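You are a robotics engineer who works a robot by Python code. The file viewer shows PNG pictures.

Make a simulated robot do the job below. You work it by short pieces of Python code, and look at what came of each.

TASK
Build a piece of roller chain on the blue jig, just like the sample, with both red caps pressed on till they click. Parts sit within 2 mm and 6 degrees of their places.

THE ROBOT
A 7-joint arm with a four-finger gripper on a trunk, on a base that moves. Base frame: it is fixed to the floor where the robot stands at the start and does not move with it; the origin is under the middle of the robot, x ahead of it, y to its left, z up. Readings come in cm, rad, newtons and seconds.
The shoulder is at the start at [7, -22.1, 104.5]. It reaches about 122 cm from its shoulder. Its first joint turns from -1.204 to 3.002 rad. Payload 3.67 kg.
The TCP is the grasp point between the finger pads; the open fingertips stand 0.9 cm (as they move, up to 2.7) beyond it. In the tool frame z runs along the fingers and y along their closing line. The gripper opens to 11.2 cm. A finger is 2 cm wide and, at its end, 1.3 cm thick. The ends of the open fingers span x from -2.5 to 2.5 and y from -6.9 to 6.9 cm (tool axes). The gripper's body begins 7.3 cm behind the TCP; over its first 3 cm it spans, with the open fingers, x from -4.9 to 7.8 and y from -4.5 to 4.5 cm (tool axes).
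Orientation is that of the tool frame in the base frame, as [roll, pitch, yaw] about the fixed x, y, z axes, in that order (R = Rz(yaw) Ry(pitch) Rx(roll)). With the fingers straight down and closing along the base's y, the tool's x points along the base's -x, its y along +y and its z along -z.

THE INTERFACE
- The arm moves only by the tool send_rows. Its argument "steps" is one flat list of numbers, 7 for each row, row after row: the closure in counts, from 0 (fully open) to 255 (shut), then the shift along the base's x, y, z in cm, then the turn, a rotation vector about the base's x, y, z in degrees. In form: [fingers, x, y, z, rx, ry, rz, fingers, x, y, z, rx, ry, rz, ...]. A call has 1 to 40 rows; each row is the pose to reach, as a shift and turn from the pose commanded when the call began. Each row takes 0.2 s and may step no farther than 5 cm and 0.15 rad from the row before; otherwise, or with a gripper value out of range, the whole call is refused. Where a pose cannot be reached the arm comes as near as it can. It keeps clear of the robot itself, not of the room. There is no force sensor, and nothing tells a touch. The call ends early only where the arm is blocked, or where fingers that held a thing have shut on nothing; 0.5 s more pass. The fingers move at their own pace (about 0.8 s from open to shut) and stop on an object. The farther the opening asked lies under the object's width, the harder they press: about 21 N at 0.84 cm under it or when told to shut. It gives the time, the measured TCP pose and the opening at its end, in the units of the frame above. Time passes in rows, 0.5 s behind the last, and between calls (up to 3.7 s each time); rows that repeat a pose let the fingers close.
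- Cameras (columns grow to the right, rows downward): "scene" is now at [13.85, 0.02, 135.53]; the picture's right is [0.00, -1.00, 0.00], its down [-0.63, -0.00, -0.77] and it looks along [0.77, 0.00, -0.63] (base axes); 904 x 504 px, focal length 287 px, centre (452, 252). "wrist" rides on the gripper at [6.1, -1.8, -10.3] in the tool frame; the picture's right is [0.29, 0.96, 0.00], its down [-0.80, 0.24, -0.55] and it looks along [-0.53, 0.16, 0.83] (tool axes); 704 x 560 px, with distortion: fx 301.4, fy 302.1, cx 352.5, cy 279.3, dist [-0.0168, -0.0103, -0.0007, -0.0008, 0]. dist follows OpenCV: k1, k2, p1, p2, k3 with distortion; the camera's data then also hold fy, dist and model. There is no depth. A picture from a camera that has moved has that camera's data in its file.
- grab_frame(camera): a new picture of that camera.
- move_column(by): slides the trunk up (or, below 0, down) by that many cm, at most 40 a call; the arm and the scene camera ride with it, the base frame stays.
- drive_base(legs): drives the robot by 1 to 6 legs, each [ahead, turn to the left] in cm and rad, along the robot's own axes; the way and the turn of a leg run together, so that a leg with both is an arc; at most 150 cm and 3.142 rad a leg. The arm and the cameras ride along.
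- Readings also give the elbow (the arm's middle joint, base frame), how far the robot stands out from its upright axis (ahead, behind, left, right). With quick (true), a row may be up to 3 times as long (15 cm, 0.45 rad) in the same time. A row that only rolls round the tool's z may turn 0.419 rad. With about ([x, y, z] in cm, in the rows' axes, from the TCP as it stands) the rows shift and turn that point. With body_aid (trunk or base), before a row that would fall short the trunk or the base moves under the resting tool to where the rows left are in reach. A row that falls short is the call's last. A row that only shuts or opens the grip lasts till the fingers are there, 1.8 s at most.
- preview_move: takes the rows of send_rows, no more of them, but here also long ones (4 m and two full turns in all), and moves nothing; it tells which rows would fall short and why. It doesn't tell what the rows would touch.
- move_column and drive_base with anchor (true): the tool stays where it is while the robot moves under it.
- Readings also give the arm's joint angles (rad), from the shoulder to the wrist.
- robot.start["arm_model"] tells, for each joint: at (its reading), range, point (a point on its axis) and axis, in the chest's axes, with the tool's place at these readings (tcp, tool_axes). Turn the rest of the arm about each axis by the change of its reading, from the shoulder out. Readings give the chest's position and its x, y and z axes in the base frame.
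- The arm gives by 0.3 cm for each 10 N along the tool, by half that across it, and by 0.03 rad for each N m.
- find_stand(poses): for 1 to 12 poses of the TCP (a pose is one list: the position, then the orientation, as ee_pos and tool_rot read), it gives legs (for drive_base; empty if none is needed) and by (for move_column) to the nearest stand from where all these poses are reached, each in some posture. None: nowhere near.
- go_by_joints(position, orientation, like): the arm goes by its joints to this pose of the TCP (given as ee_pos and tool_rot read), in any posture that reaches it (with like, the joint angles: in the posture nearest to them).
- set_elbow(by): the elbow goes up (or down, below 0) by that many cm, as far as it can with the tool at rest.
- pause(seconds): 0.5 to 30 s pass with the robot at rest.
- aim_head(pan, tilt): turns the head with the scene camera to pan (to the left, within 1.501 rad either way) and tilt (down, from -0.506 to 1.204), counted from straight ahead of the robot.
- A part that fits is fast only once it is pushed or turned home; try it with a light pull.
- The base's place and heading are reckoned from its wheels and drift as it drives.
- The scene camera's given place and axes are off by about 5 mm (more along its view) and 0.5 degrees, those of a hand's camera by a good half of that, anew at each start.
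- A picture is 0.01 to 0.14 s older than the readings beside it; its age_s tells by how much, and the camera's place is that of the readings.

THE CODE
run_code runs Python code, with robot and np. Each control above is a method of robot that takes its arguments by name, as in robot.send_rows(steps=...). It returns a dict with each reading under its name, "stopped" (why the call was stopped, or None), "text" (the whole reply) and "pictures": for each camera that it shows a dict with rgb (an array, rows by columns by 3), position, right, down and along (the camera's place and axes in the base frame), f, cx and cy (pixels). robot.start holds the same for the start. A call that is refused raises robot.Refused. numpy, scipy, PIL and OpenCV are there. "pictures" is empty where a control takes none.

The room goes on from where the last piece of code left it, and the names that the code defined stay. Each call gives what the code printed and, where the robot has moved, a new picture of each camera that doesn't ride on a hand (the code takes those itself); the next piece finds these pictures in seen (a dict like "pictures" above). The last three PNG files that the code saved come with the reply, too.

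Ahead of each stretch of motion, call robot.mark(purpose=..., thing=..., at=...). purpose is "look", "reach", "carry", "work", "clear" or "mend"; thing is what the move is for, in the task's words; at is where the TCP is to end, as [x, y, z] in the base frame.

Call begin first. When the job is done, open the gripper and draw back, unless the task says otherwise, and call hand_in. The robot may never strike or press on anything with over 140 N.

Request:
begin()

```text
The code runs in /workdir/runs/start0.
time: 0.0
ee_pos: [43.08, 32.49, 117.6]
tool_rot: [3.141, -0.001, 3.141]
gripper_width: 11.19
joint angles: [2.149, -0.075, 1.763, 1.621, 2.155, 1.663, -1.36]
elbow: [49.82, -14.65, 133.28]
trunk travel left (down, up): [-49.3, 34.7]
robot x, y, heading: [0.16, 0.54, -0.001]
stands out: [58.8, 28.0, 40.3, 30.0]
chest position: [-0.02, -0.01, 104.5]
chest axes: [[1.0, 0.0, -0.0002], [0.0, 1.0, 0.0], [0.0002, 0.0, 1.0]]
head pan, tilt: [0.003, 0.686]
at 0 s; pictures: scene
```

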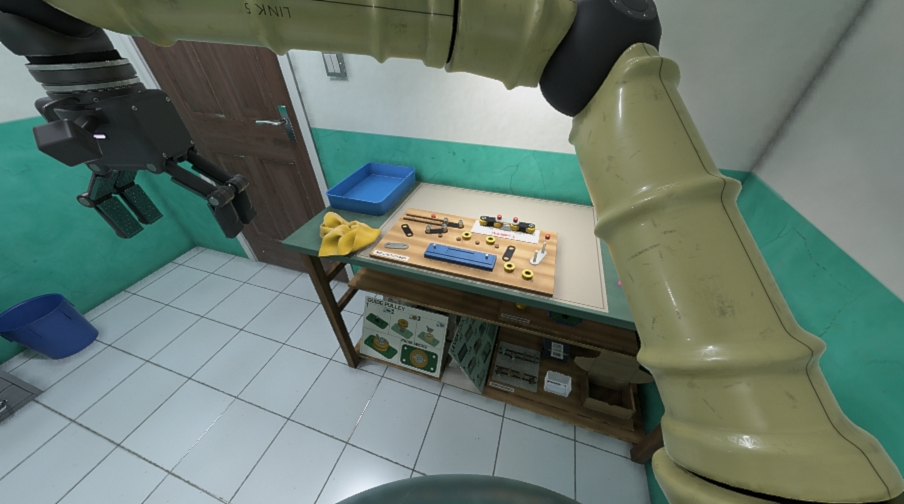

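```python
from PIL import Image
import cv2
s=robot.start
print(s.keys())
for k,v in s.items():
    if k not in('pictures',): print(k,v)
p=s['pictures']['scene']
print({k:v for k,v in p.items() if k!='rgb'})
im=Image.fromarray(p['rgb'])
im.crop((350,185,590,315)).resize((1440,780),Image.LANCZOS).save('a.png')
r=robot.grab_frame(camera='wrist')
print(r['text'])
w=r['pictures']['wrist']
print({k:v for k,v in w.items() if k!='rgb'})
Image.fromarray(w['rgb']).save('w.png')
```

```text
dict_keys(['stopped', 'text', 'time', 'ee_pos', 'tool_rot', 'gripper_width', 'joint angles', 'elbow', 'trunk travel left (down, up)', 'robot x, y, heading', 'stands out', 'chest position', 'chest axes', 'head pan, tilt', 'pictures', 'arm_model'])
stopped None
text time: 0.0
ee_pos: [43.08, 32.49, 117.6]
tool_rot: [3.141, -0.001, 3.141]
gripper_width: 11.19
joint angles: [2.149, -0.075, 1.763, 1.621, 2.155, 1.663, -1.36]
elbow: [49.82, -14.65, 133.28]
trunk travel left (down, up): [-49.3, 34.7]
robot x, y, heading: [0.16, 0.54, -0.001]
stands out: [58.8, 28.0, 40.3, 30.0]
chest position: [-0.02, -0.01, 104.5]
chest axes: [[1.0, 0.0, -0.0002], [0.0, 1.0, 0.0], [0.0002, 0.0, 1.0]]
head pan, tilt: [0.003, 0.686]
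time 0.0
ee_pos [43.08, 32.49, 117.6]
tool_rot [3.141, -0.001, 3.141]
gripper_width 11.19
joint angles [2.149, -0.075, 1.763, 1.621, 2.155, 1.663, -1.36]
elbow [49.82, -14.65, 133.28]
trunk travel left (down, up) [-49.3, 34.7]
robot x, y, heading [0.16, 0.54, -0.001]
stands out [58.8, 28.0, 40.3, 30.0]
chest position [-0.02, -0.01, 104.5]
chest axes [[1.0, 0.0, -0.0002], [0.0, 1.0, 0.0], [0.0002, 0.0, 1.0]]
head pan, tilt [0.003, 0.686]
arm_model {'at': [2.14867, -0.07453, 1.76313, 1.62106, 2.15548, 1.6633, -1.36031], 'range': [[-1.15192, 2.96706], [-0.40143, 2.56563], [-2.56563, 2.56563], [0.03491, 2.51327], [-2.86234, 2.86234], [-2.00713, 2.00713], [-3.00197, 3.00197]], 'point': [[6.98, -13.61, 0.01], [6.98, -22.14, 0.01], [20.01, -20.98, 8.51], [49.81, -14.69, 28.78], [49.64, 0.72, 32.21], [42.88, 32.5, 35.24], [42.88, 32.51, 29.74]], 'axis': [[0.0, -1.0, 0.0], [0.5463, 0.0, -0.8376], [0.8352, 0.0745, 0.5448], [-0.5244, -0.1906, 0.8299], [-0.2073, 0.9739, 0.0926], [-0.9781, -0.2082, -0.0006], [0.0006, 0.0003, -1.0]], 'slides': [False, False, False, False, False, False, False], 'tcp': [42.89, 32.51, 13.09], 'tool_axes': [[-1.0, 0.0008, -0.0006], [0.0008, 1.0, 0.0003], [0.0006, 0.0003, -1.0]]}
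{'position': array([1.3850e+01, 2.0000e-02, 1.3553e+02]), 'right': array([ 0.0028, -1.    ,  0.    ]), 'down': array([-0.6331, -0.0017, -0.7741]), 'along': array([ 0.7741,  0.0022, -0.6331]), 'f': 286.7, 'cx': 452.0, 'cy': 252.0, 'age_s': 0.038}
taken
{'position': array([ 36.9 ,  30.76, 127.91]), 'right': array([-2.874e-01,  9.578e-01,  6.000e-04]), 'down': array([0.7976, 0.239 , 0.5538]), 'along': array([ 0.5303,  0.1596, -0.8326]), 'f': 301.4, 'cx': 352.5, 'cy': 279.3, 'fy': 302.1, 'dist': array([-0.0168, -0.0103, -0.0007, -0.0008,  0.    ]), 'model': 'radial', 'age_s': 0.047}
at 0 s; pictures: a.png, w.png
```

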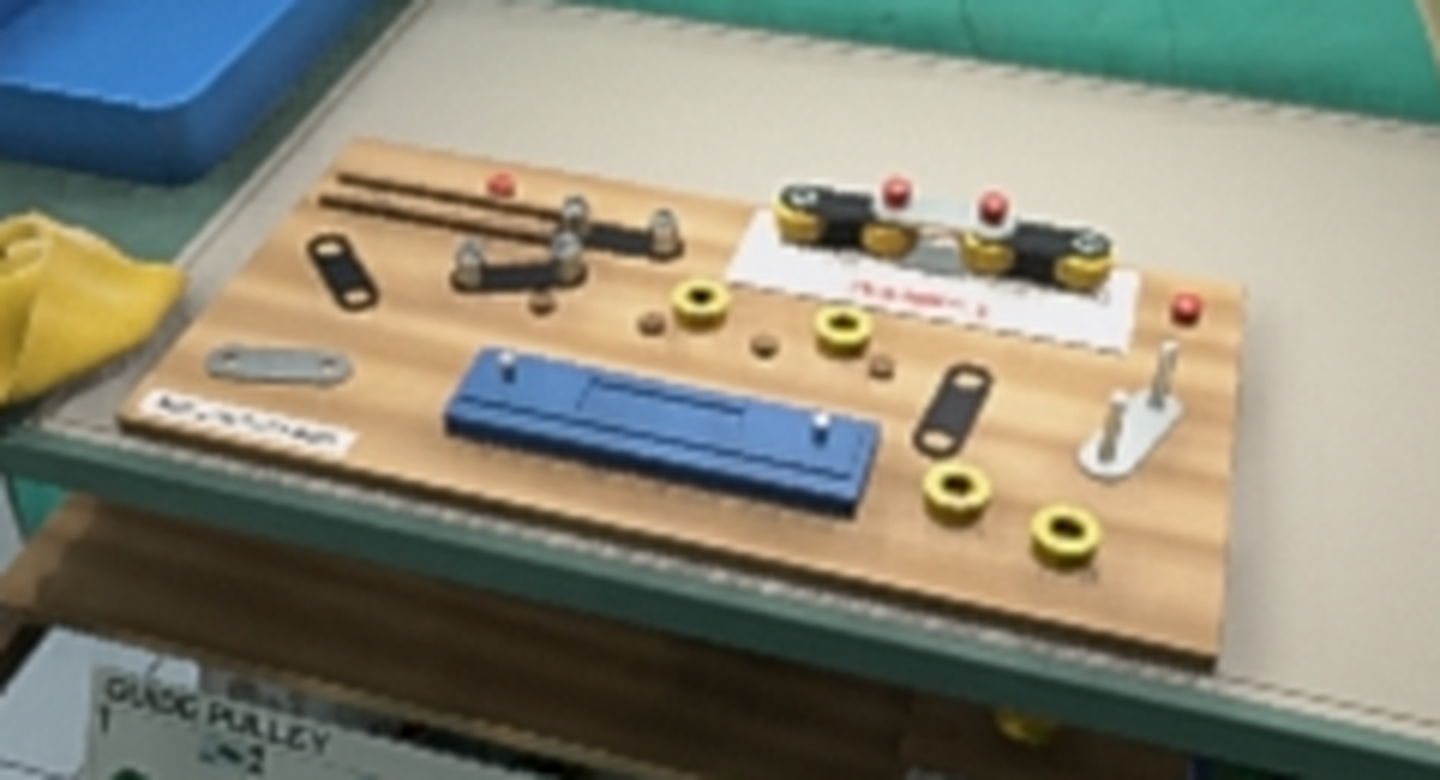

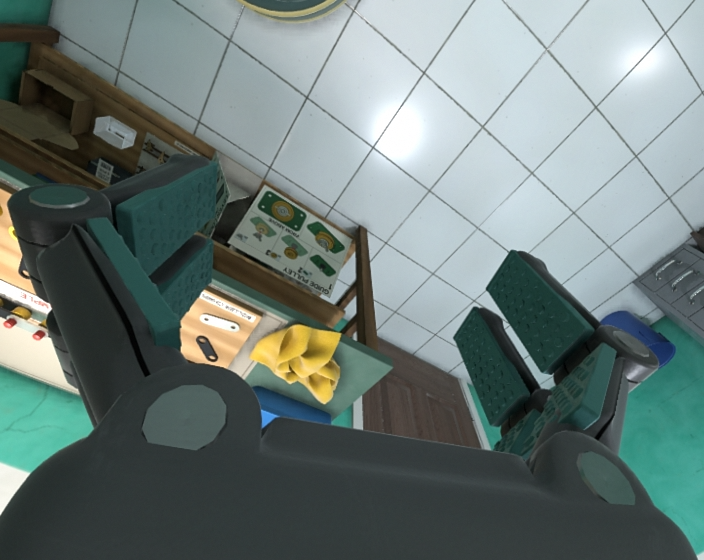

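```python
from scipy.spatial.transform import Rotation as Rot
def ray(p,u,v):
    if 'dist' in p:
        K=np.array([[p['f'],0,p['cx']],[0,p['fy'],p['cy']],[0,0,1]])
        x,y=cv2.undistortPoints(np.array([[[u,v]]],float),K,np.array(p['dist'],float))[0,0]
    else:
        x,y=(u-p['cx'])/p['f'],(v-p['cy'])/p['f']
    d=x*np.array(p['right'])+y*np.array(p['down'])+np.array(p['along'])
    return np.array(p['position'],float),d/np.linalg.norm(d)
def onz(p,u,v,z):
    o,d=ray(p,u,v); return o+d*(z-o[2])/d[2]
def proj(p,X):
    X=np.atleast_2d(np.array(X,float))-np.array(p['position'])
    c=np.stack([X@p['right'],X@p['down'],X@p['along']],1)
    if 'dist' in p:
        K=np.array([[p['f'],0,p['cx']],[0,p['fy'],p['cy']],[0,0,1]])
        return cv2.projectPoints(c,np.zeros(3),np.zeros(3),K,np.array(p['dist'],float))[0][:,0]
    return np.stack([c[:,0]/c[:,2]*p['f']+p['cx'],c[:,1]/c[:,2]*p['f']+p['cy']],1)
def tri(obs):
    A=np.zeros((3,3));b=np.zeros(3);rs=[]
    for p,u,v in obs:
        o,d=ray(p,u,v);M=np.eye(3)-np.outer(d,d);A+=M;b+=M@o;rs.append((o,M))
    X=np.linalg.solve(A,b)
    return X,[round(float(np.linalg.norm(M@(X-o))),3) for o,M in rs]
def crop(p,box,sc,name):
    im=Image.fromarray(p['rgb'] if isinstance(p,dict) else p).crop(box)
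    im.resize((im.width*sc,im.height*sc),Image.BICUBIC).save(name)
np.set_printoptions(precision=3,suppress=True,linewidth=150)
p0=s['pictures']['scene'];w0=w
print(tri([(p0,396.2,245.3),(w0,220,322)]))
print(tri([(p0,406.7,229.7),(w0,207,348)]))
print(tri([(p0,281,242),(w0,393,367)]))
for z in (72,75,78):
  print(z)
  for n,(u,v) in dict(bl=(120,415),br=(1218,655),fr=(1245,285),fl=(355,138),jig=(660,420)).items():
    print(n,onz(p0,350+u/6-.5,185+v/6-.5,z))
print(onz(p0,353,366,0),onz(p0,636,460,0))
```

```text
(array([83.01 , 17.095, 82.141]), [0.462, 0.462])
(array([91.012, 14.887, 82.421]), [0.512, 0.512])
(array([91.297, 57.995, 76.926]), [0.421, 0.421])
72
bl [90.534 28.91  72.   ]
br [ 72.052 -29.682  72.   ]
fr [103.73  -39.904  72.   ]
fl [121.842  19.045  72.   ]
jig [90.169 -2.36  72.   ]
75
bl [86.913 27.546 75.   ]
br [ 69.304 -28.279  75.   ]
fr [ 99.486 -38.018  75.   ]
fl [116.743  18.146  75.   ]
jig [86.565 -2.248 75.   ]
78
bl [83.291 26.182 78.   ]
br [ 66.555 -26.877  78.   ]
fr [ 95.241 -36.133  78.   ]
fl [111.643  17.248  78.   ]
jig [82.961 -2.136 78.   ]
[88.953 49.979  0.   ] [ 49.764 -72.676   0.   ]
at 0 s; pictures: none, as the robot has not moved
```

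```python
for z in (0,10,20,30): print(z,onz(w0,295,22,z),onz(p0,452,475,z))
for n,(u,v) in dict(bl=(120,415),br=(1218,655),fr=(1245,285),fl=(355,138),jig=(660,420),cap=(502,190),cap2=(1185,315),pin=(1130,440)).items():
    print(n,onz(p0,350+u/6-.5,185+v/6-.5,82))
for u,v in ((281,242),(452,281),(634,323)): print(onz(p0,u,v,80))
yaw=np.radians(72.5)
poses=[[100,8,85,np.pi,0,yaw],[72,-20,85,np.pi,0,yaw],[84,18,85,np.pi,0,yaw],[88,-30,85,np.pi,0,yaw],[100,8,100,np.pi,0,yaw]]
print(robot.find_stand(poses=poses))
```

```text
0 [26.624  8.051  0.   ] [44.755  0.116  0.   ]
10 [27.427  9.827 10.   ] [42.475  0.109 10.   ]
20 [28.231 11.602 20.   ] [40.194  0.102 20.   ]
30 [29.034 13.377 30.   ] [37.914  0.095 30.   ]
bl [78.463 24.363 82.   ]
br [ 62.891 -25.007  82.   ]
fr [ 89.582 -33.619  82.   ]
fl [104.844  16.05   82.   ]
jig [78.156 -1.986 82.   ]
cap [98.988  6.817 82.   ]
cap2 [ 86.851 -29.705  82.   ]
pin [ 76.72 -24.5   82.  ]
[86.642 54.872 80.   ]
[69.275  0.178 80.   ]
[ 55.531 -42.599  80.   ]
{'stopped': None, 'text': 'legs: [[22.5, 0.0]]\nby: 0.0', 'legs': [[22.5, 0.0]], 'by': 0.0, 'pictures': {}}
at 0 s; pictures: scene
```

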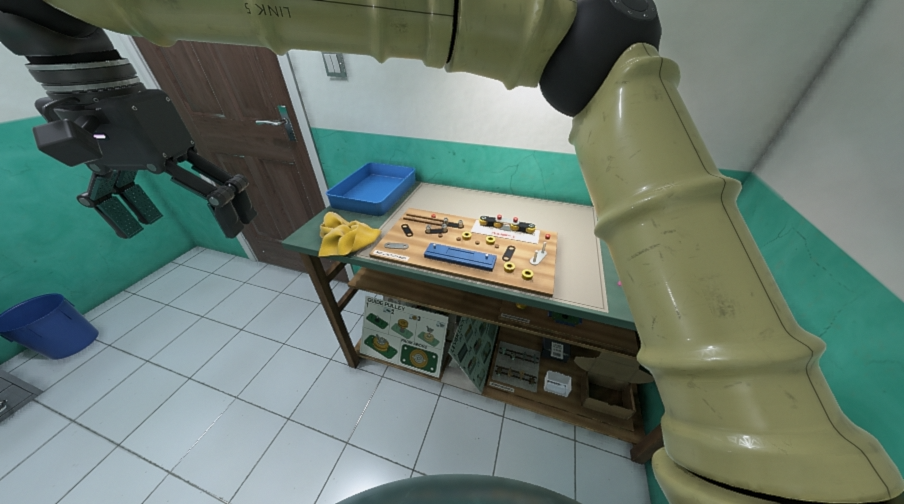

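```python
robot.mark(purpose='reach',thing='chain parts on the board',at=[67,32.5,117.6])
r=robot.drive_base(legs=[[24,0]])
print(r['text'])
p1=robot.grab_frame(camera='scene')['pictures']['scene']
w1=robot.grab_frame(camera='wrist')['pictures']['wrist']
print({k:v for k,v in p1.items() if k!='rgb'});print({k:v for k,v in w1.items() if k!='rgb'})
crop(p1,(320,235,610,385),5,'a.png');Image.fromarray(w1['rgb']).save('w.png')
last=r
```

```text
time: 1.8
ee_pos: [66.92, 32.21, 117.76]
tool_rot: [-3.14, -0.001, 3.138]
gripper_width: 11.19
joint angles: [2.149, -0.075, 1.763, 1.621, 2.155, 1.663, -1.36]
elbow: [73.91, -14.98, 133.23]
trunk travel left (down, up): [-49.3, 34.7]
robot x, y, heading: [24.18, -0.33, -0.002]
stands out: [58.7, 28.0, 40.3, 30.0]
chest position: [23.94, -0.2, 104.57]
chest axes: [[1.0, -0.003, 0.0007], [0.003, 1.0, 0.0], [-0.0007, 0.0, 1.0]]
head pan, tilt: [0.003, 0.686]
{'position': array([ 37.72,  -0.14, 135.55]), 'right': array([-0., -1.,  0.]), 'down': array([-0.632,  0.   , -0.775]), 'along': array([ 0.775, -0.   , -0.632]), 'f': 286.7, 'cx': 452.0, 'cy': 252.0, 'age_s': 0.05}
{'position': array([ 60.96,  30.36, 127.95]), 'right': array([-0.284,  0.959,  0.001]), 'down': array([0.799, 0.236, 0.554]), 'along': array([ 0.531,  0.158, -0.833]), 'f': 301.4, 'cx': 352.5, 'cy': 279.3, 'fy': 302.1, 'dist': array([-0.017, -0.01 , -0.001, -0.001,  0.   ]), 'model': 'radial', 'age_s': 0.025}
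at 2 s; pictures: scene, a.png, w.png
```

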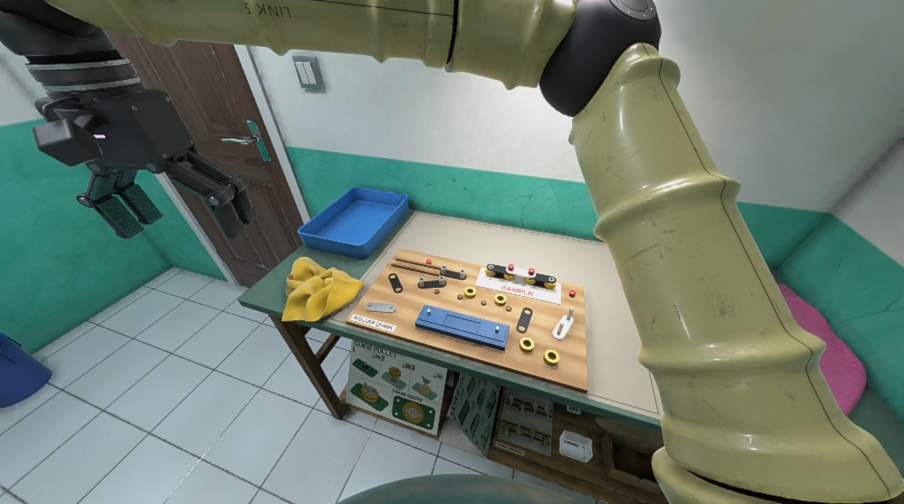

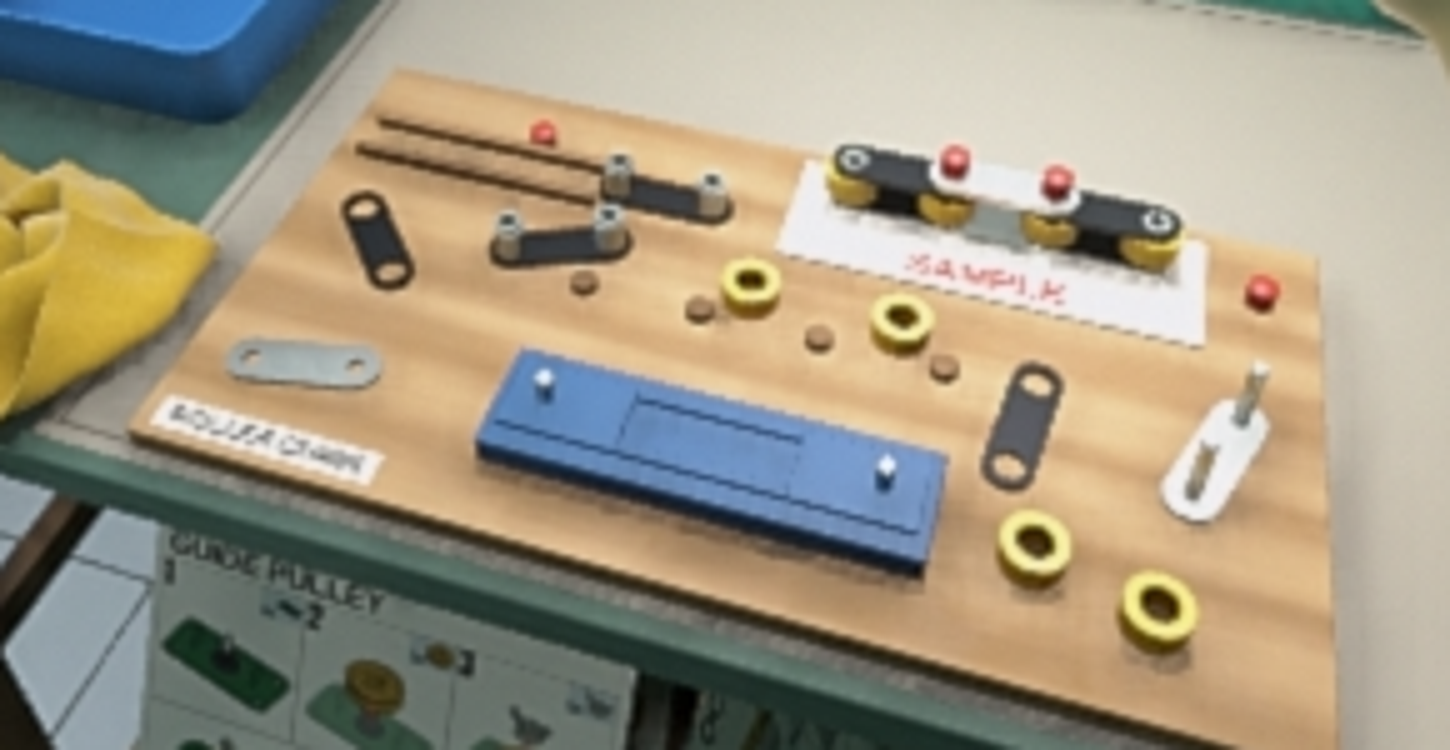

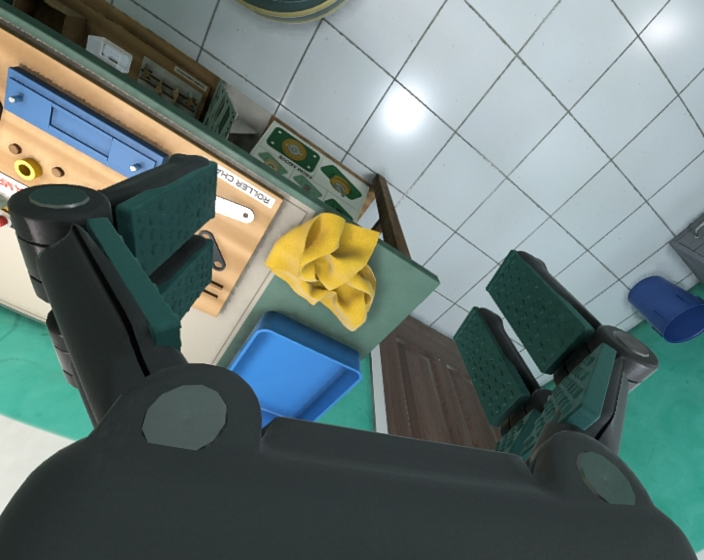

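```python
def Rt(yaw_deg): return Rot.from_euler('xyz',[np.pi,0,np.radians(yaw_deg)])
class C: pass
cmd=C(); cmd.p=np.array([67.0,32.3,117.6]); cmd.R=Rt(180); cmd.g=0
LOG=[];W={}
def send(poses,preview=False,**kw):
    steps=[]
    for g,p,R in poses:
        steps+=[float(round(g))]+[float(x) for x in (np.array(p)-cmd.p)]+[float(x) for x in np.degrees((R*cmd.R.inv()).as_rotvec())]
    if preview: return robot.preview_move(steps=steps)
    r=robot.send_rows(steps=steps,**kw)
    cmd.g,cmd.p,cmd.R=round(poses[-1][0]),np.array(poses[-1][1],float),poses[-1][2]
    LOG.append((cmd.p.copy(),cmd.R,cmd.g,{k:v for k,v in r.items() if k!='pictures'}))
    global last; last=r
    print('t',r['time'],'cmd',cmd.p,'yaw %.2f'%cmd.R.as_euler('xyz',degrees=True)[2],'g',cmd.g,'| ee',r['ee_pos'],np.degrees(r['tool_rot']),'w',r['gripper_width'],'stopped',r['stopped'])
    if r['stopped']: print(r['text'])
    return r
from scipy.interpolate import PchipInterpolator
def path(wps,R=None,g=None,v=3.5,w=0.13,rspan=(0,1),gspan=(0,1),nmin=2,start=None):
    g0,p0_,R0=start if start else (cmd.g,cmd.p,cmd.R)
    R=R0 if R is None else R; g=g0 if g is None else g
    P=np.array([p0_]+[np.array(x,float) for x in wps])
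    d=np.r_[0,np.cumsum(np.maximum(np.linalg.norm(np.diff(P,axis=0),axis=1),1e-6))]
    f=PchipInterpolator(d/d[-1],P)
    rv=(R*R0.inv()).as_rotvec()
    def prof(t,a=0.25):
        return np.where(t<a,t*t/(2*a),np.where(t>1-a,1-a-(1-t)**2/(2*a),t-a/2))/(1-a)
    for n in range(nmin,41):
        s_=prof(np.arange(n+1)/n); Q=f(s_)
        sr=np.clip((s_-rspan[0])/(rspan[1]-rspan[0]),0,1)
        if np.linalg.norm(np.diff(Q,axis=0),axis=1).max()<=v and np.diff(sr).max()*np.linalg.norm(rv)<=w: break
    sg=np.clip((s_-gspan[0])/(gspan[1]-gspan[0]),0,1)
    return [(g0+(g-g0)*sg[i],Q[i],Rot.from_rotvec(rv*sr[i])*R0) for i in range(1,n+1)]
def snap(name,sc=2):
    p=robot.grab_frame(camera='wrist')['pictures']['wrist']
    p['cmd']=(cmd.p.copy(),cmd.R,cmd.g);p['read']={k:v for k,v in last.items() if k!='pictures'}
    W[name]=p
    if sc: crop(p,(0,0,704,460),sc,name+'.png')
    return p
for n,(u,v) in dict(pinA=(1195,490),pinB=(1243,418),jig=(710,440),samp=(1000,230),b1=(560,245),b2=(665,200)).items():
    print(n,onz(p1,320+u/5-.5,235+v/5-.5,82.5))
rows=path([[81,11,101]],Rt(168),165)
print(len(rows),send(rows,preview=True)['text'])
robot.mark(purpose='reach',thing='pin link (grey plate with two pins)',at=[75.5,-24,85])
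r=send(rows);print(r['text']);print(r['pictures'].keys())
snap('a1')
```

```text
pinA [ 74.982 -23.338  82.5  ]
pinB [ 78.847 -26.641  82.5  ]
jig [77.632 -2.288 82.5  ]
samp [ 90.941 -17.761  82.5  ]
b1 [89.855  5.133 82.5  ]
b2 [93.202 -0.288 82.5  ]
12 every row is in reach
t 4.5 cmd [ 81.  11. 101.] yaw 168.00 g 165 | ee [81.11, 10.98, 100.89] [179.794  -0.286 168.22 ] w 4.1 stopped None
time: 4.5
ee_pos: [81.11, 10.98, 100.89]
tool_rot: [3.138, -0.005, 2.936]
gripper_width: 4.1
joint angles: [1.951, 0.356, 1.543, 1.93, 1.946, 1.543, -1.372]
elbow: [77.14, -37.03, 122.84]
joints allow a turn about the tool's z of: [5.061, -1.745]
trunk travel left (down, up): [-49.3, 34.7]
robot x, y, heading: [24.02, 0.01, 0.0]
stands out: [64.3, 28.0, 30.0, 43.7]
chest position: [23.96, -0.23, 104.57]
chest axes: [[1.0, -0.0029, -0.0003], [0.0029, 1.0, 0.0003], [0.0003, -0.0003, 1.0]]
head pan, tilt: [0.003, 0.686]
dict_keys([])
at 5 s; pictures: scene, a1.png
```

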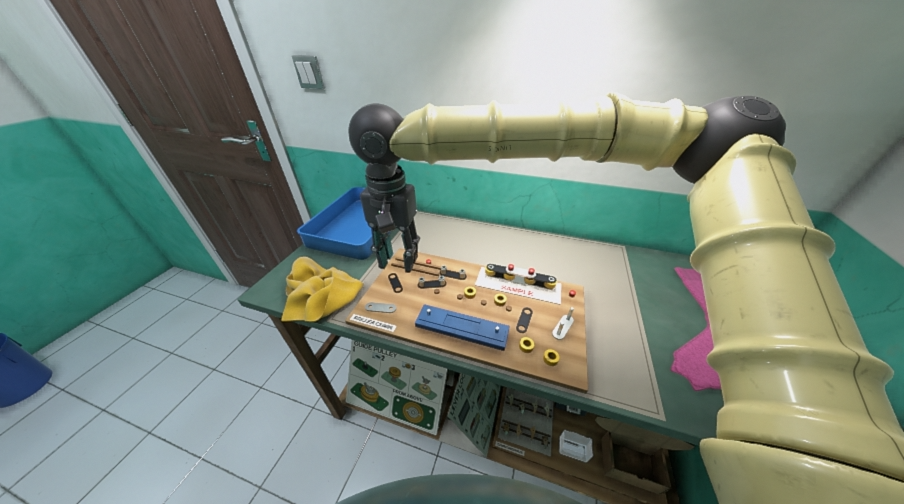

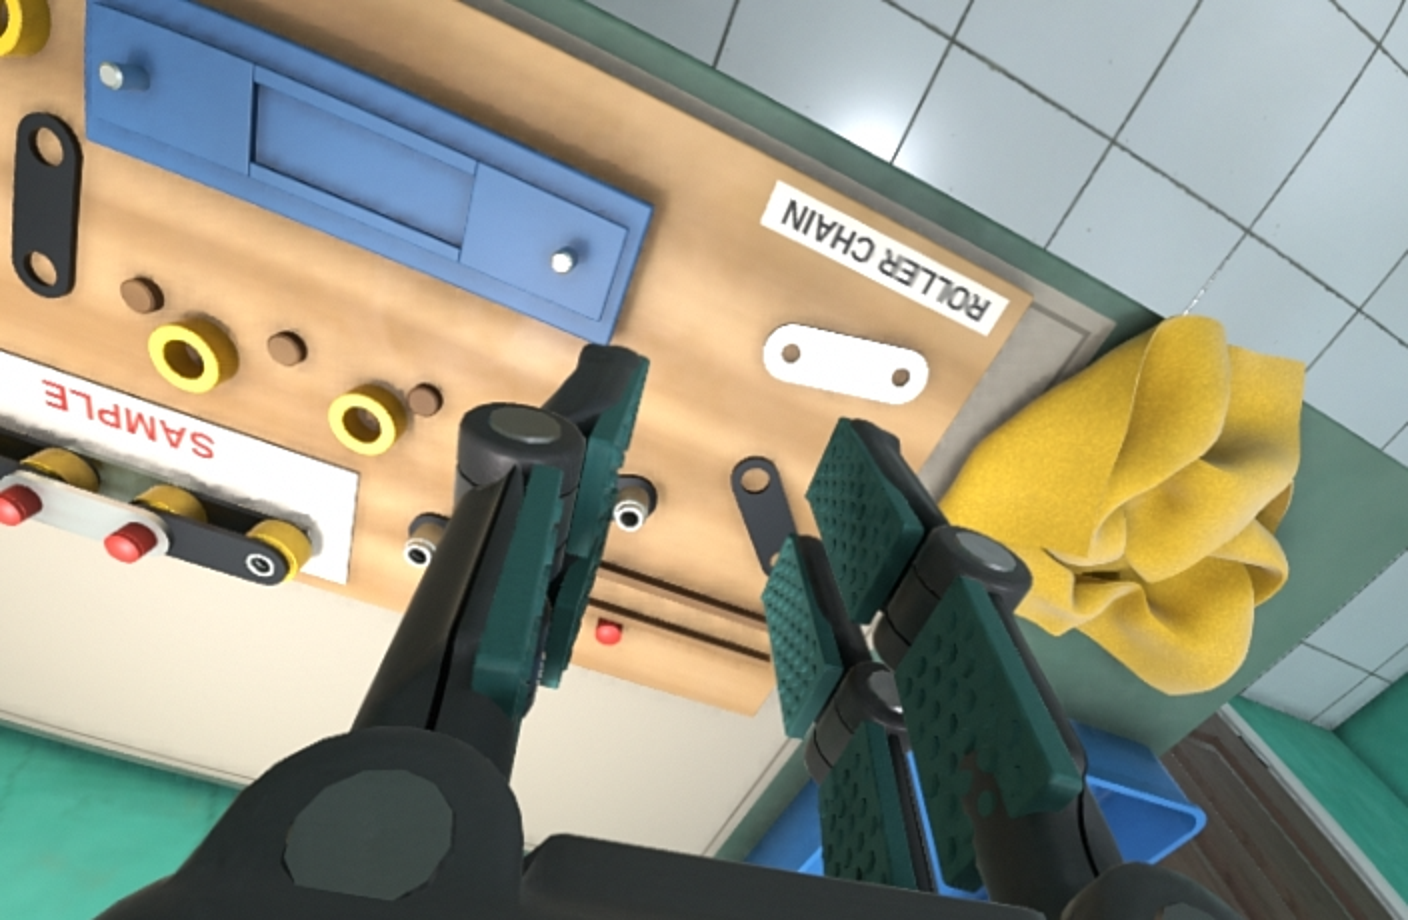

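```python
r=send(path([[80,-8,94]],Rt(155),165))
snap('a2')
```

```text
t 7.3 cmd [80. -8. 94.] yaw 155.00 g 165 | ee [79.91, -8.11, 93.97] [-179.794   -0.229  155.042] w 4.1 stopped None
at 7 s; pictures: scene, a2.png
```

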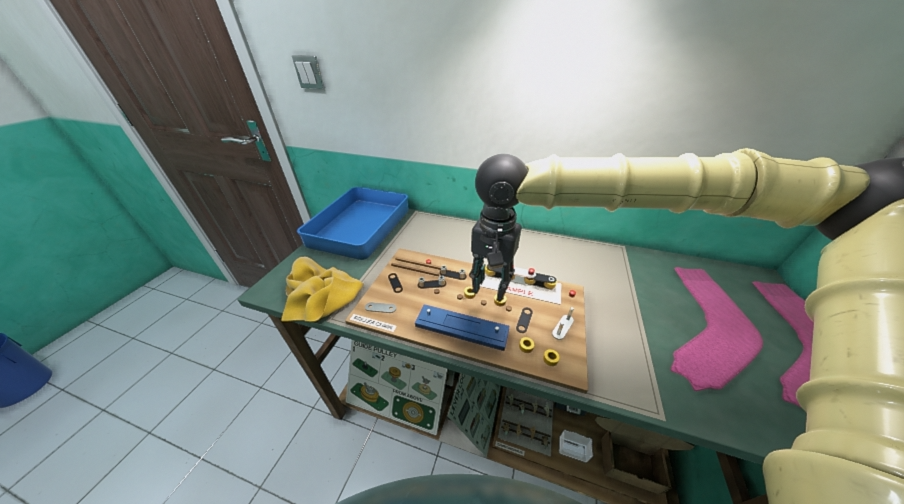

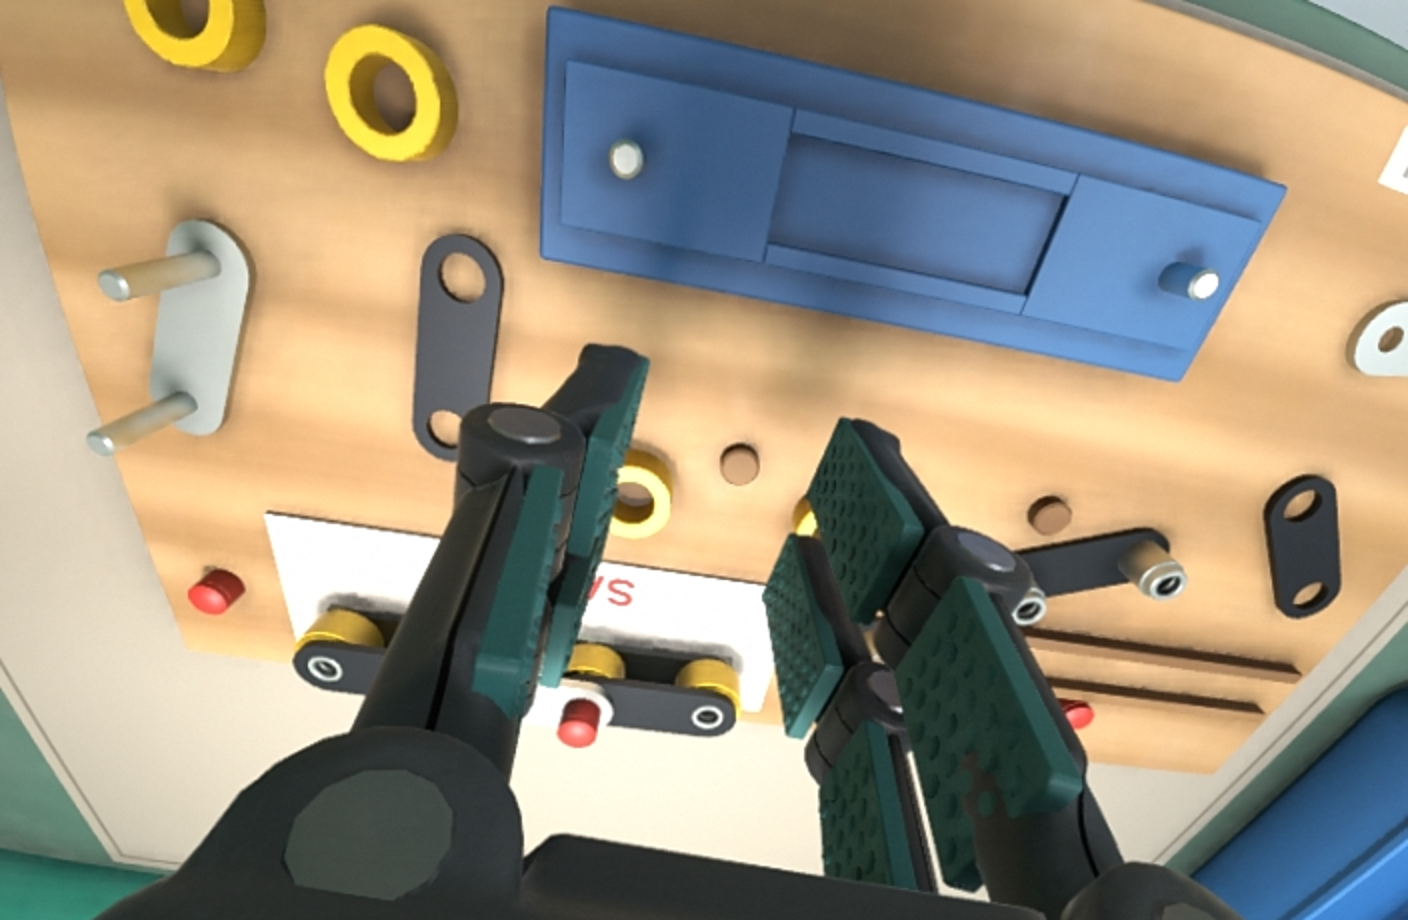

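```python
a1,a2=W['a1'],W['a2']
def h(u,v): return (u/2-.5,v/2-.5)
def s1(u,v): return (320+u/5-.5,235+v/5-.5)
pts=dict(pegR=((110,76),(626,159)),pegL=((562,262),(1204,284)),jNL=((654,206),(1284,187)),jFR=((86,138),(541,256)),
 pkNR=((254,63),(794,108)),pkFR=((248,175),(765,262)),pkNL=((477,161),(1079,173)),pkFL=((459,261),(1024,315)),
 bush=((630,515),(1165,581)),cap=((608,633),(1080,715)),scap=((125,545),(577,731)),sb=((261,564),(707,716)),stub=((284,349),(740,466)))
for n,(A,B) in pts.items(): print(n,*tri([(a1,*h(*A)),(a2,*h(*B))]))
print('pinAtop',*tri([(a2,*h(114,285)),(p1,*s1(1209,447))]))
print('pinBtop',*tri([(a2,*h(100,442)),(p1,*s1(1260,369))]))
print('pinA',*tri([(a2,*h(203,263)),(p1,*s1(1195,490))]))
print('pinB',*tri([(a2,*h(182,403)),(p1,*s1(1243,418))]))
for n in W:
    p=W[n];cp,cR,_=p['cmd'];M=cR.as_matrix()
    print(M.T@(p['position']-cp),M.T@p['right'],M.T@p['down'],M.T@p['along'])
crop(a2,(20,0,280,240),5,'a.png');crop(a1,(0,120,240,300),6,'b.png')
```

```text
pegR [73.45  -9.006 87.291] [0.034, 0.034]
pegL [78.146  5.511 87.38 ] [0.047, 0.047]
jNL [76.253  8.605 85.438] [0.065, 0.065]
jFR [ 75.306 -12.06   85.523] [0.048, 0.048]
pkNR [72.931 -4.824 85.946] [0.059, 0.059]
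pkFR [76.275 -5.864 86.09 ] [0.06, 0.06]
pkNL [75.29   2.408 86.061] [0.03, 0.03]
pkFL [78.627  1.383 86.151] [0.085, 0.085]
bush [88.99   7.993 86.207] [0.061, 0.061]
cap [97.016  6.823 85.405] [0.025, 0.025]
scap [ 91.042 -14.573  88.629] [0.116, 0.116]
sb [92.683 -9.799 87.068] [0.073, 0.073]
stub [82.894 -7.231 84.615] [0.06, 0.06]
pinAtop [ 73.894 -22.672  87.408] [0.34, 0.34]
pinBtop [ 77.77  -25.868  87.63 ] [0.298, 0.298]
pinA [ 73.957 -22.764  84.097] [0.126, 0.126]
pinB [ 77.893 -26.09   84.003] [0.217, 0.217]
[  5.981  -2.018 -10.21 ] [ 0.29   0.957 -0.005] [-0.8    0.239 -0.551] [-0.525  0.164  0.835]
[  5.919  -1.789 -10.33 ] [0.289 0.957 0.002] [-0.799  0.243 -0.55 ] [-0.527  0.157  0.835]
at 7 s; pictures: a.png, b.png
```

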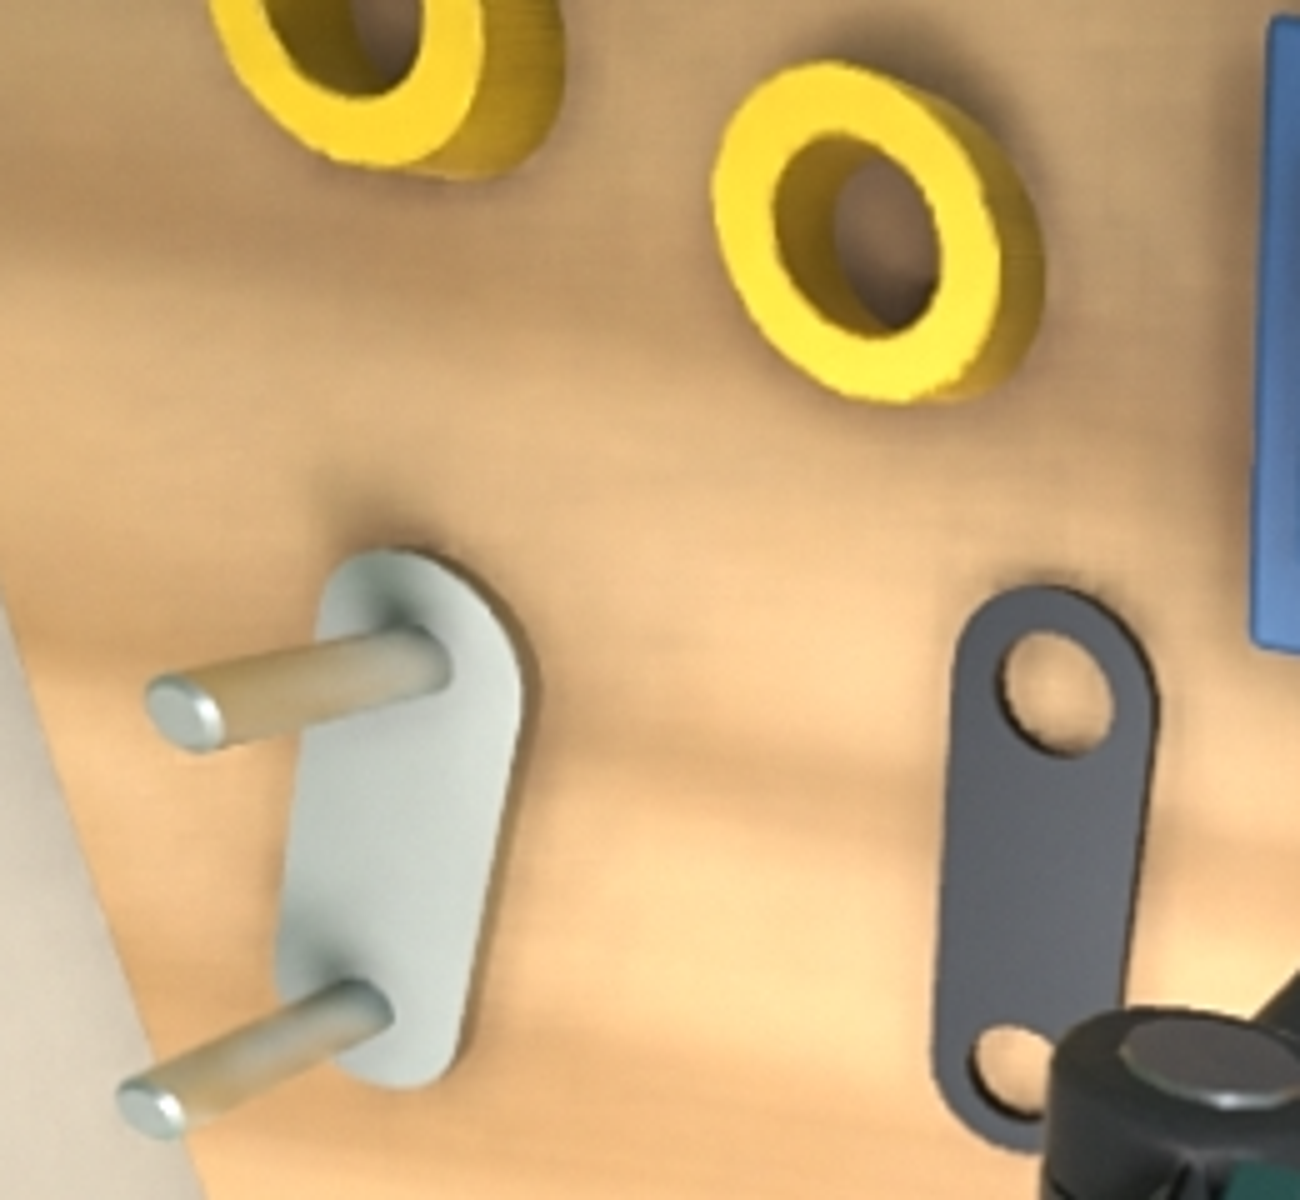

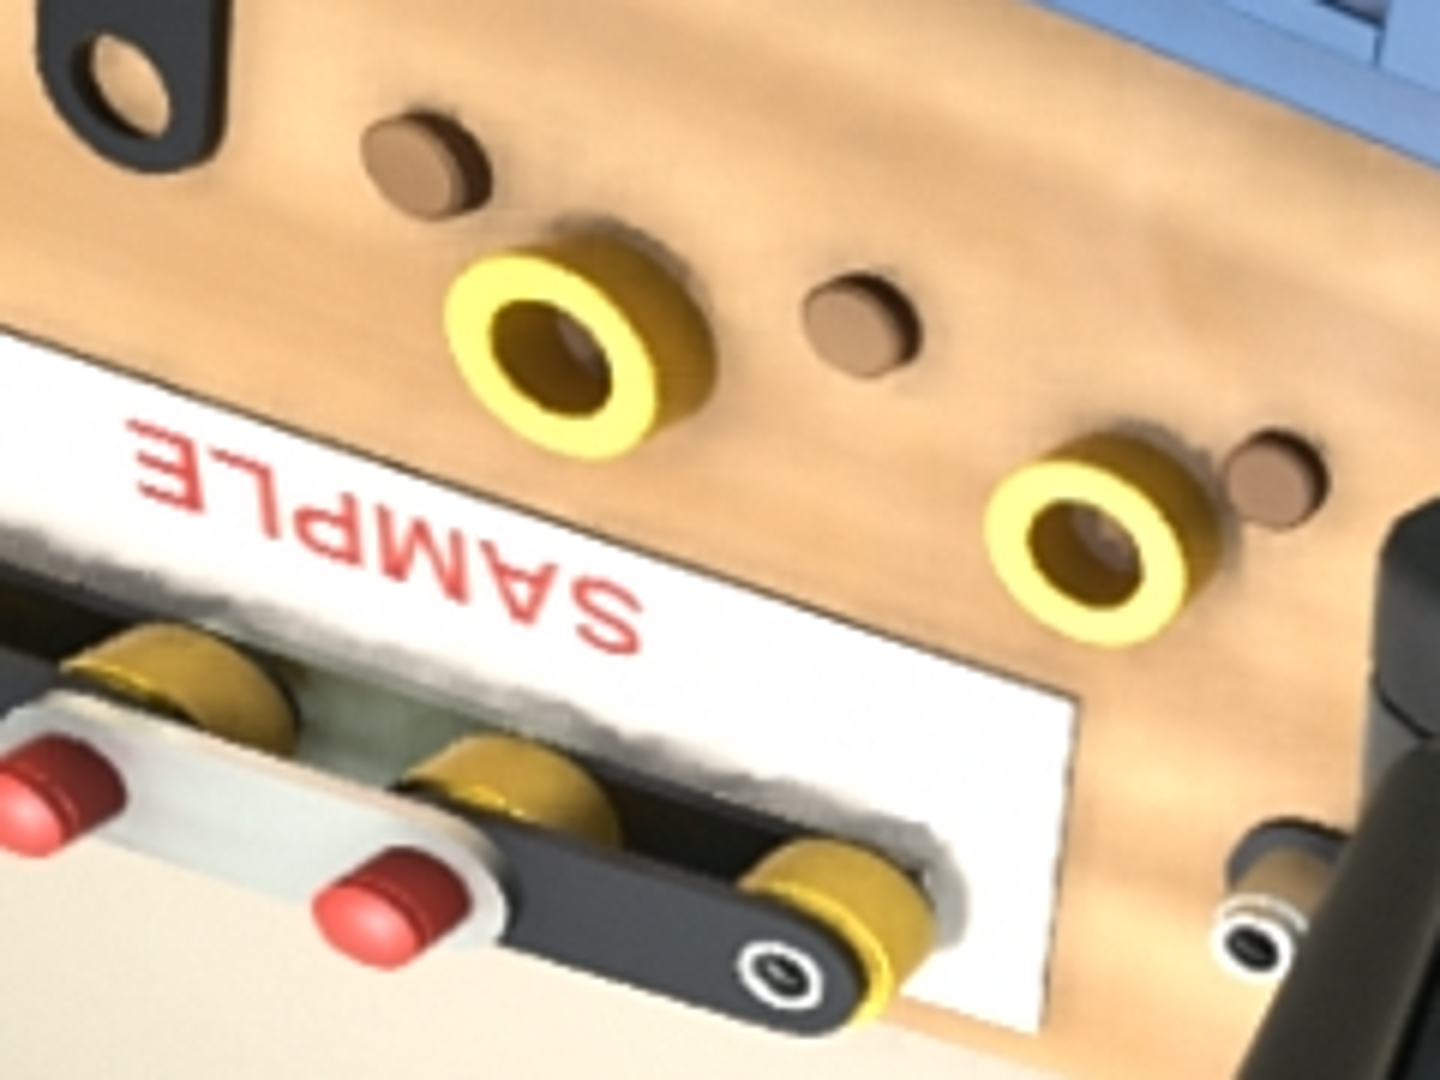

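```python
r=send(path([[76.5,-21,93],[75.9,-24.3,91.5]],Rt(140),165))
a3=snap('a3')
```

```text
t 9.1 cmd [ 75.9 -24.3  91.5] yaw 140.00 g 165 | ee [75.95, -24.65, 91.49] [179.737   0.057 139.916] w 4.1 stopped None
at 9 s; pictures: scene, a3.png
```

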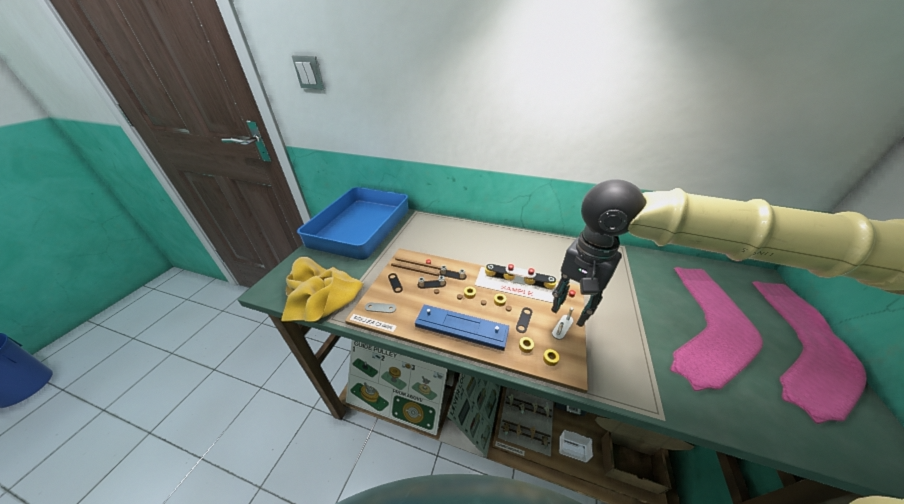

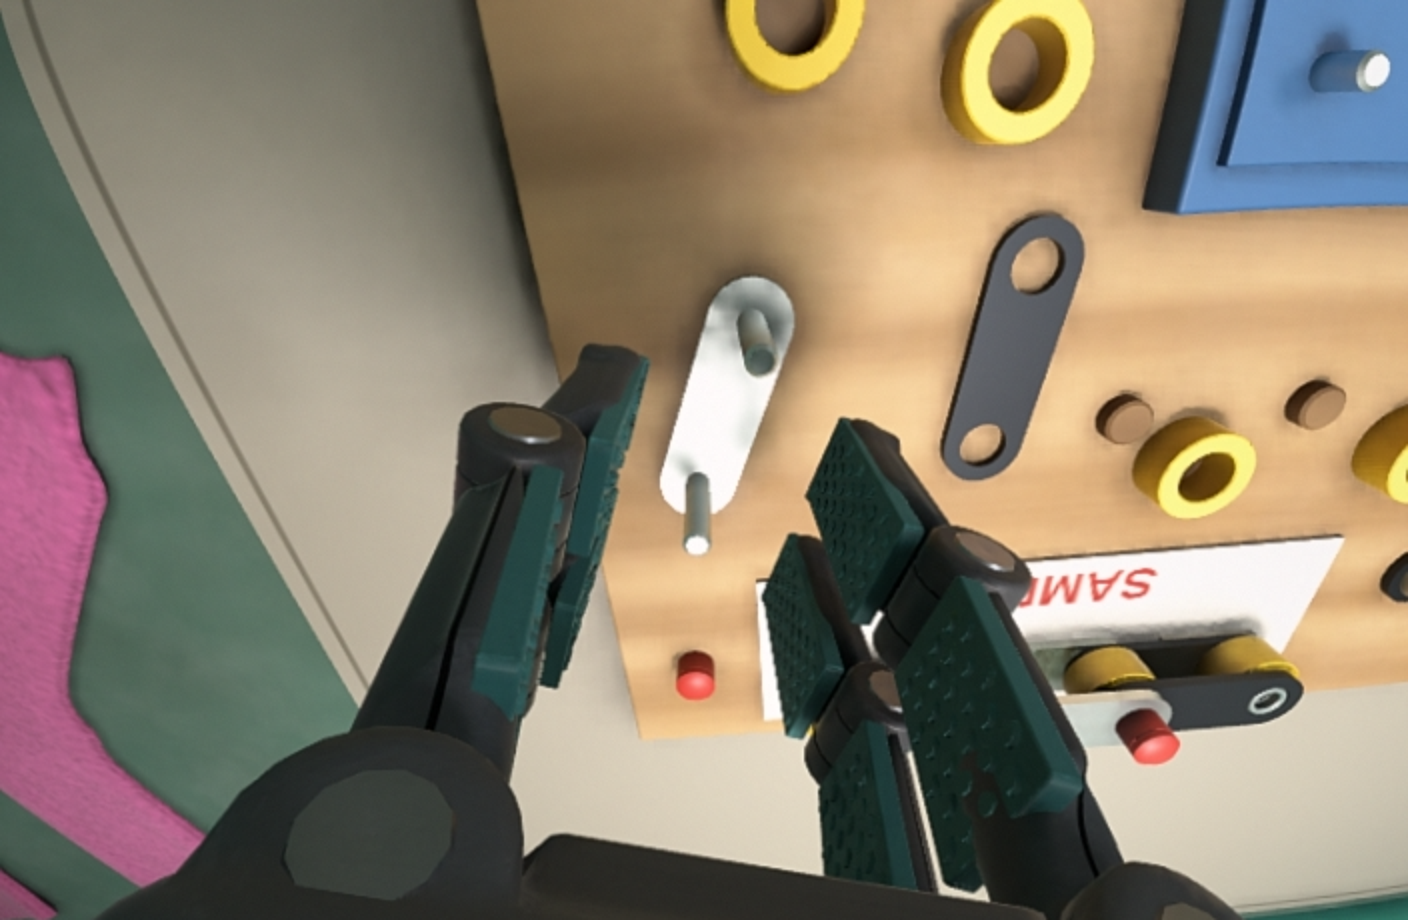

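```python
from PIL import ImageDraw
def zoom(p,box,sc,name,gam=1.0,curves=(),pts=(),grid=20):
    rgb=p['rgb'] if isinstance(p,dict) else p
    x0,y0,x1,y1=[int(b) for b in box]
    a=(255*(rgb.astype(float)/255)**gam).clip(0,255).astype(np.uint8)
    im=Image.fromarray(a).crop((x0,y0,x1,y1)); im=im.resize((im.width*sc,im.height*sc),Image.BICUBIC)
    d=ImageDraw.Draw(im)
    T=lambda q:((q[0]-x0+.5)*sc,(q[1]-y0+.5)*sc)
    if grid:
        for u in range((x0//grid+1)*grid,x1,grid):
            X=T((u,0))[0];d.line([(X,0),(X,8)],fill=(255,0,255));d.text((X+2,8),str(u),fill=(255,0,255))
            for v in range((y0//grid+1)*grid,y1,grid):
                Y=T((0,v))[1];d.line([(X-2,Y),(X+2,Y)],fill=(255,0,255));d.line([(X,Y-2),(X,Y+2)],fill=(255,0,255))
        for v in range((y0//grid+1)*grid,y1,grid):
            Y=T((0,v))[1];d.line([(0,Y),(8,Y)],fill=(255,0,255));d.text((10,Y-5),str(v),fill=(255,0,255))
    for c in curves:
        col=(255,0,0)
        if isinstance(c,tuple): c,col=c
        d.line([T(q) for q in c],fill=col,width=1)
    for q in pts:
        X,Y=T(q);d.ellipse([X-1.5,Y-1.5,X+1.5,Y+1.5],fill=(0,255,0))
    if name: im.save(name)
    return im
fr=[robot.grab_frame(camera='wrist')['pictures']['wrist'] for i in range(4)]
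for f in fr: print(f['position'],f['along'],f['age_s'],np.abs(f['rgb'].astype(int)-a3['rgb']).mean())
print(repr(a3['position'].tolist()),a3['right'].tolist(),a3['read'])
zoom(a3,(370,195,490,385),7,'a.png',0.55,grid=10)
zoom(a3,(240,160,340,360),7,'b.png',0.55,grid=10)
```

```text
[ 70.12 -22.08 101.86] [ 0.509 -0.218 -0.833] 0.031 13.605557528409092
[ 70.12 -22.08 101.86] [ 0.509 -0.218 -0.833] 0.031 7.712386701839827
[ 70.12 -22.08 101.86] [ 0.509 -0.218 -0.833] 0.031 17.333597977543292
[ 70.12 -22.08 101.86] [ 0.509 -0.218 -0.833] 0.031 20.744492356601732
[70.12, -22.08, 101.86] [0.3962, 0.9181, 0.0023] {'stopped': None, 'text': "time: 9.1\nee_pos: [75.95, -24.65, 91.49]\ntool_rot: [3.137, 0.001, 2.442]\ngripper_width: 4.1\njoint angles: [1.944, 1.129, 1.377, 2.337, 1.784, 1.564, -1.253]\nelbow: [54.79, -67.77, 113.29]\njoints allow a turn about the tool's z of: [4.189, -1.745]\ntrunk travel left (down, up): [-49.3, 34.7]\nrobot x, y, heading: [24.02, 0.01, 0.0]\nstands out: [57.4, 28.0, 30.0, 75.7]\nchest position: [23.85, -0.27, 104.62]\nchest axes: [[1.0, -0.003, 0.0], [0.003, 1.0, 0.0008], [0.0, -0.0008, 1.0]]\nhead pan, tilt: [0.003, 0.686]", 'time': 9.1, 'ee_pos': [75.95, -24.65, 91.49], 'tool_rot': [3.137, 0.001, 2.442], 'gripper_width': 4.1, 'joint angles': [1.944, 1.129, 1.377, 2.337, 1.784, 1.564, -1.253], 'elbow': [54.79, -67.77, 113.29], "joints allow a turn about the tool's z of": [4.189, -1.745], 'trunk travel left (down, up)': [-49.3, 34.7], 'robot x, y, heading': [24.02, 0.01, 0.0], 'stands out': [57.4, 28.0, 30.0, 75.7], 'chest position': [23.85, -0.27, 104.62], 'chest axes': [[1.0, -0.003, 0.0], [0.003, 1.0, 0.0008], [0.0, -0.0008, 1.0]], 'head pan, tilt': [0.003, 0.686]}
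at 9 s; pictures: a.png, b.png
```

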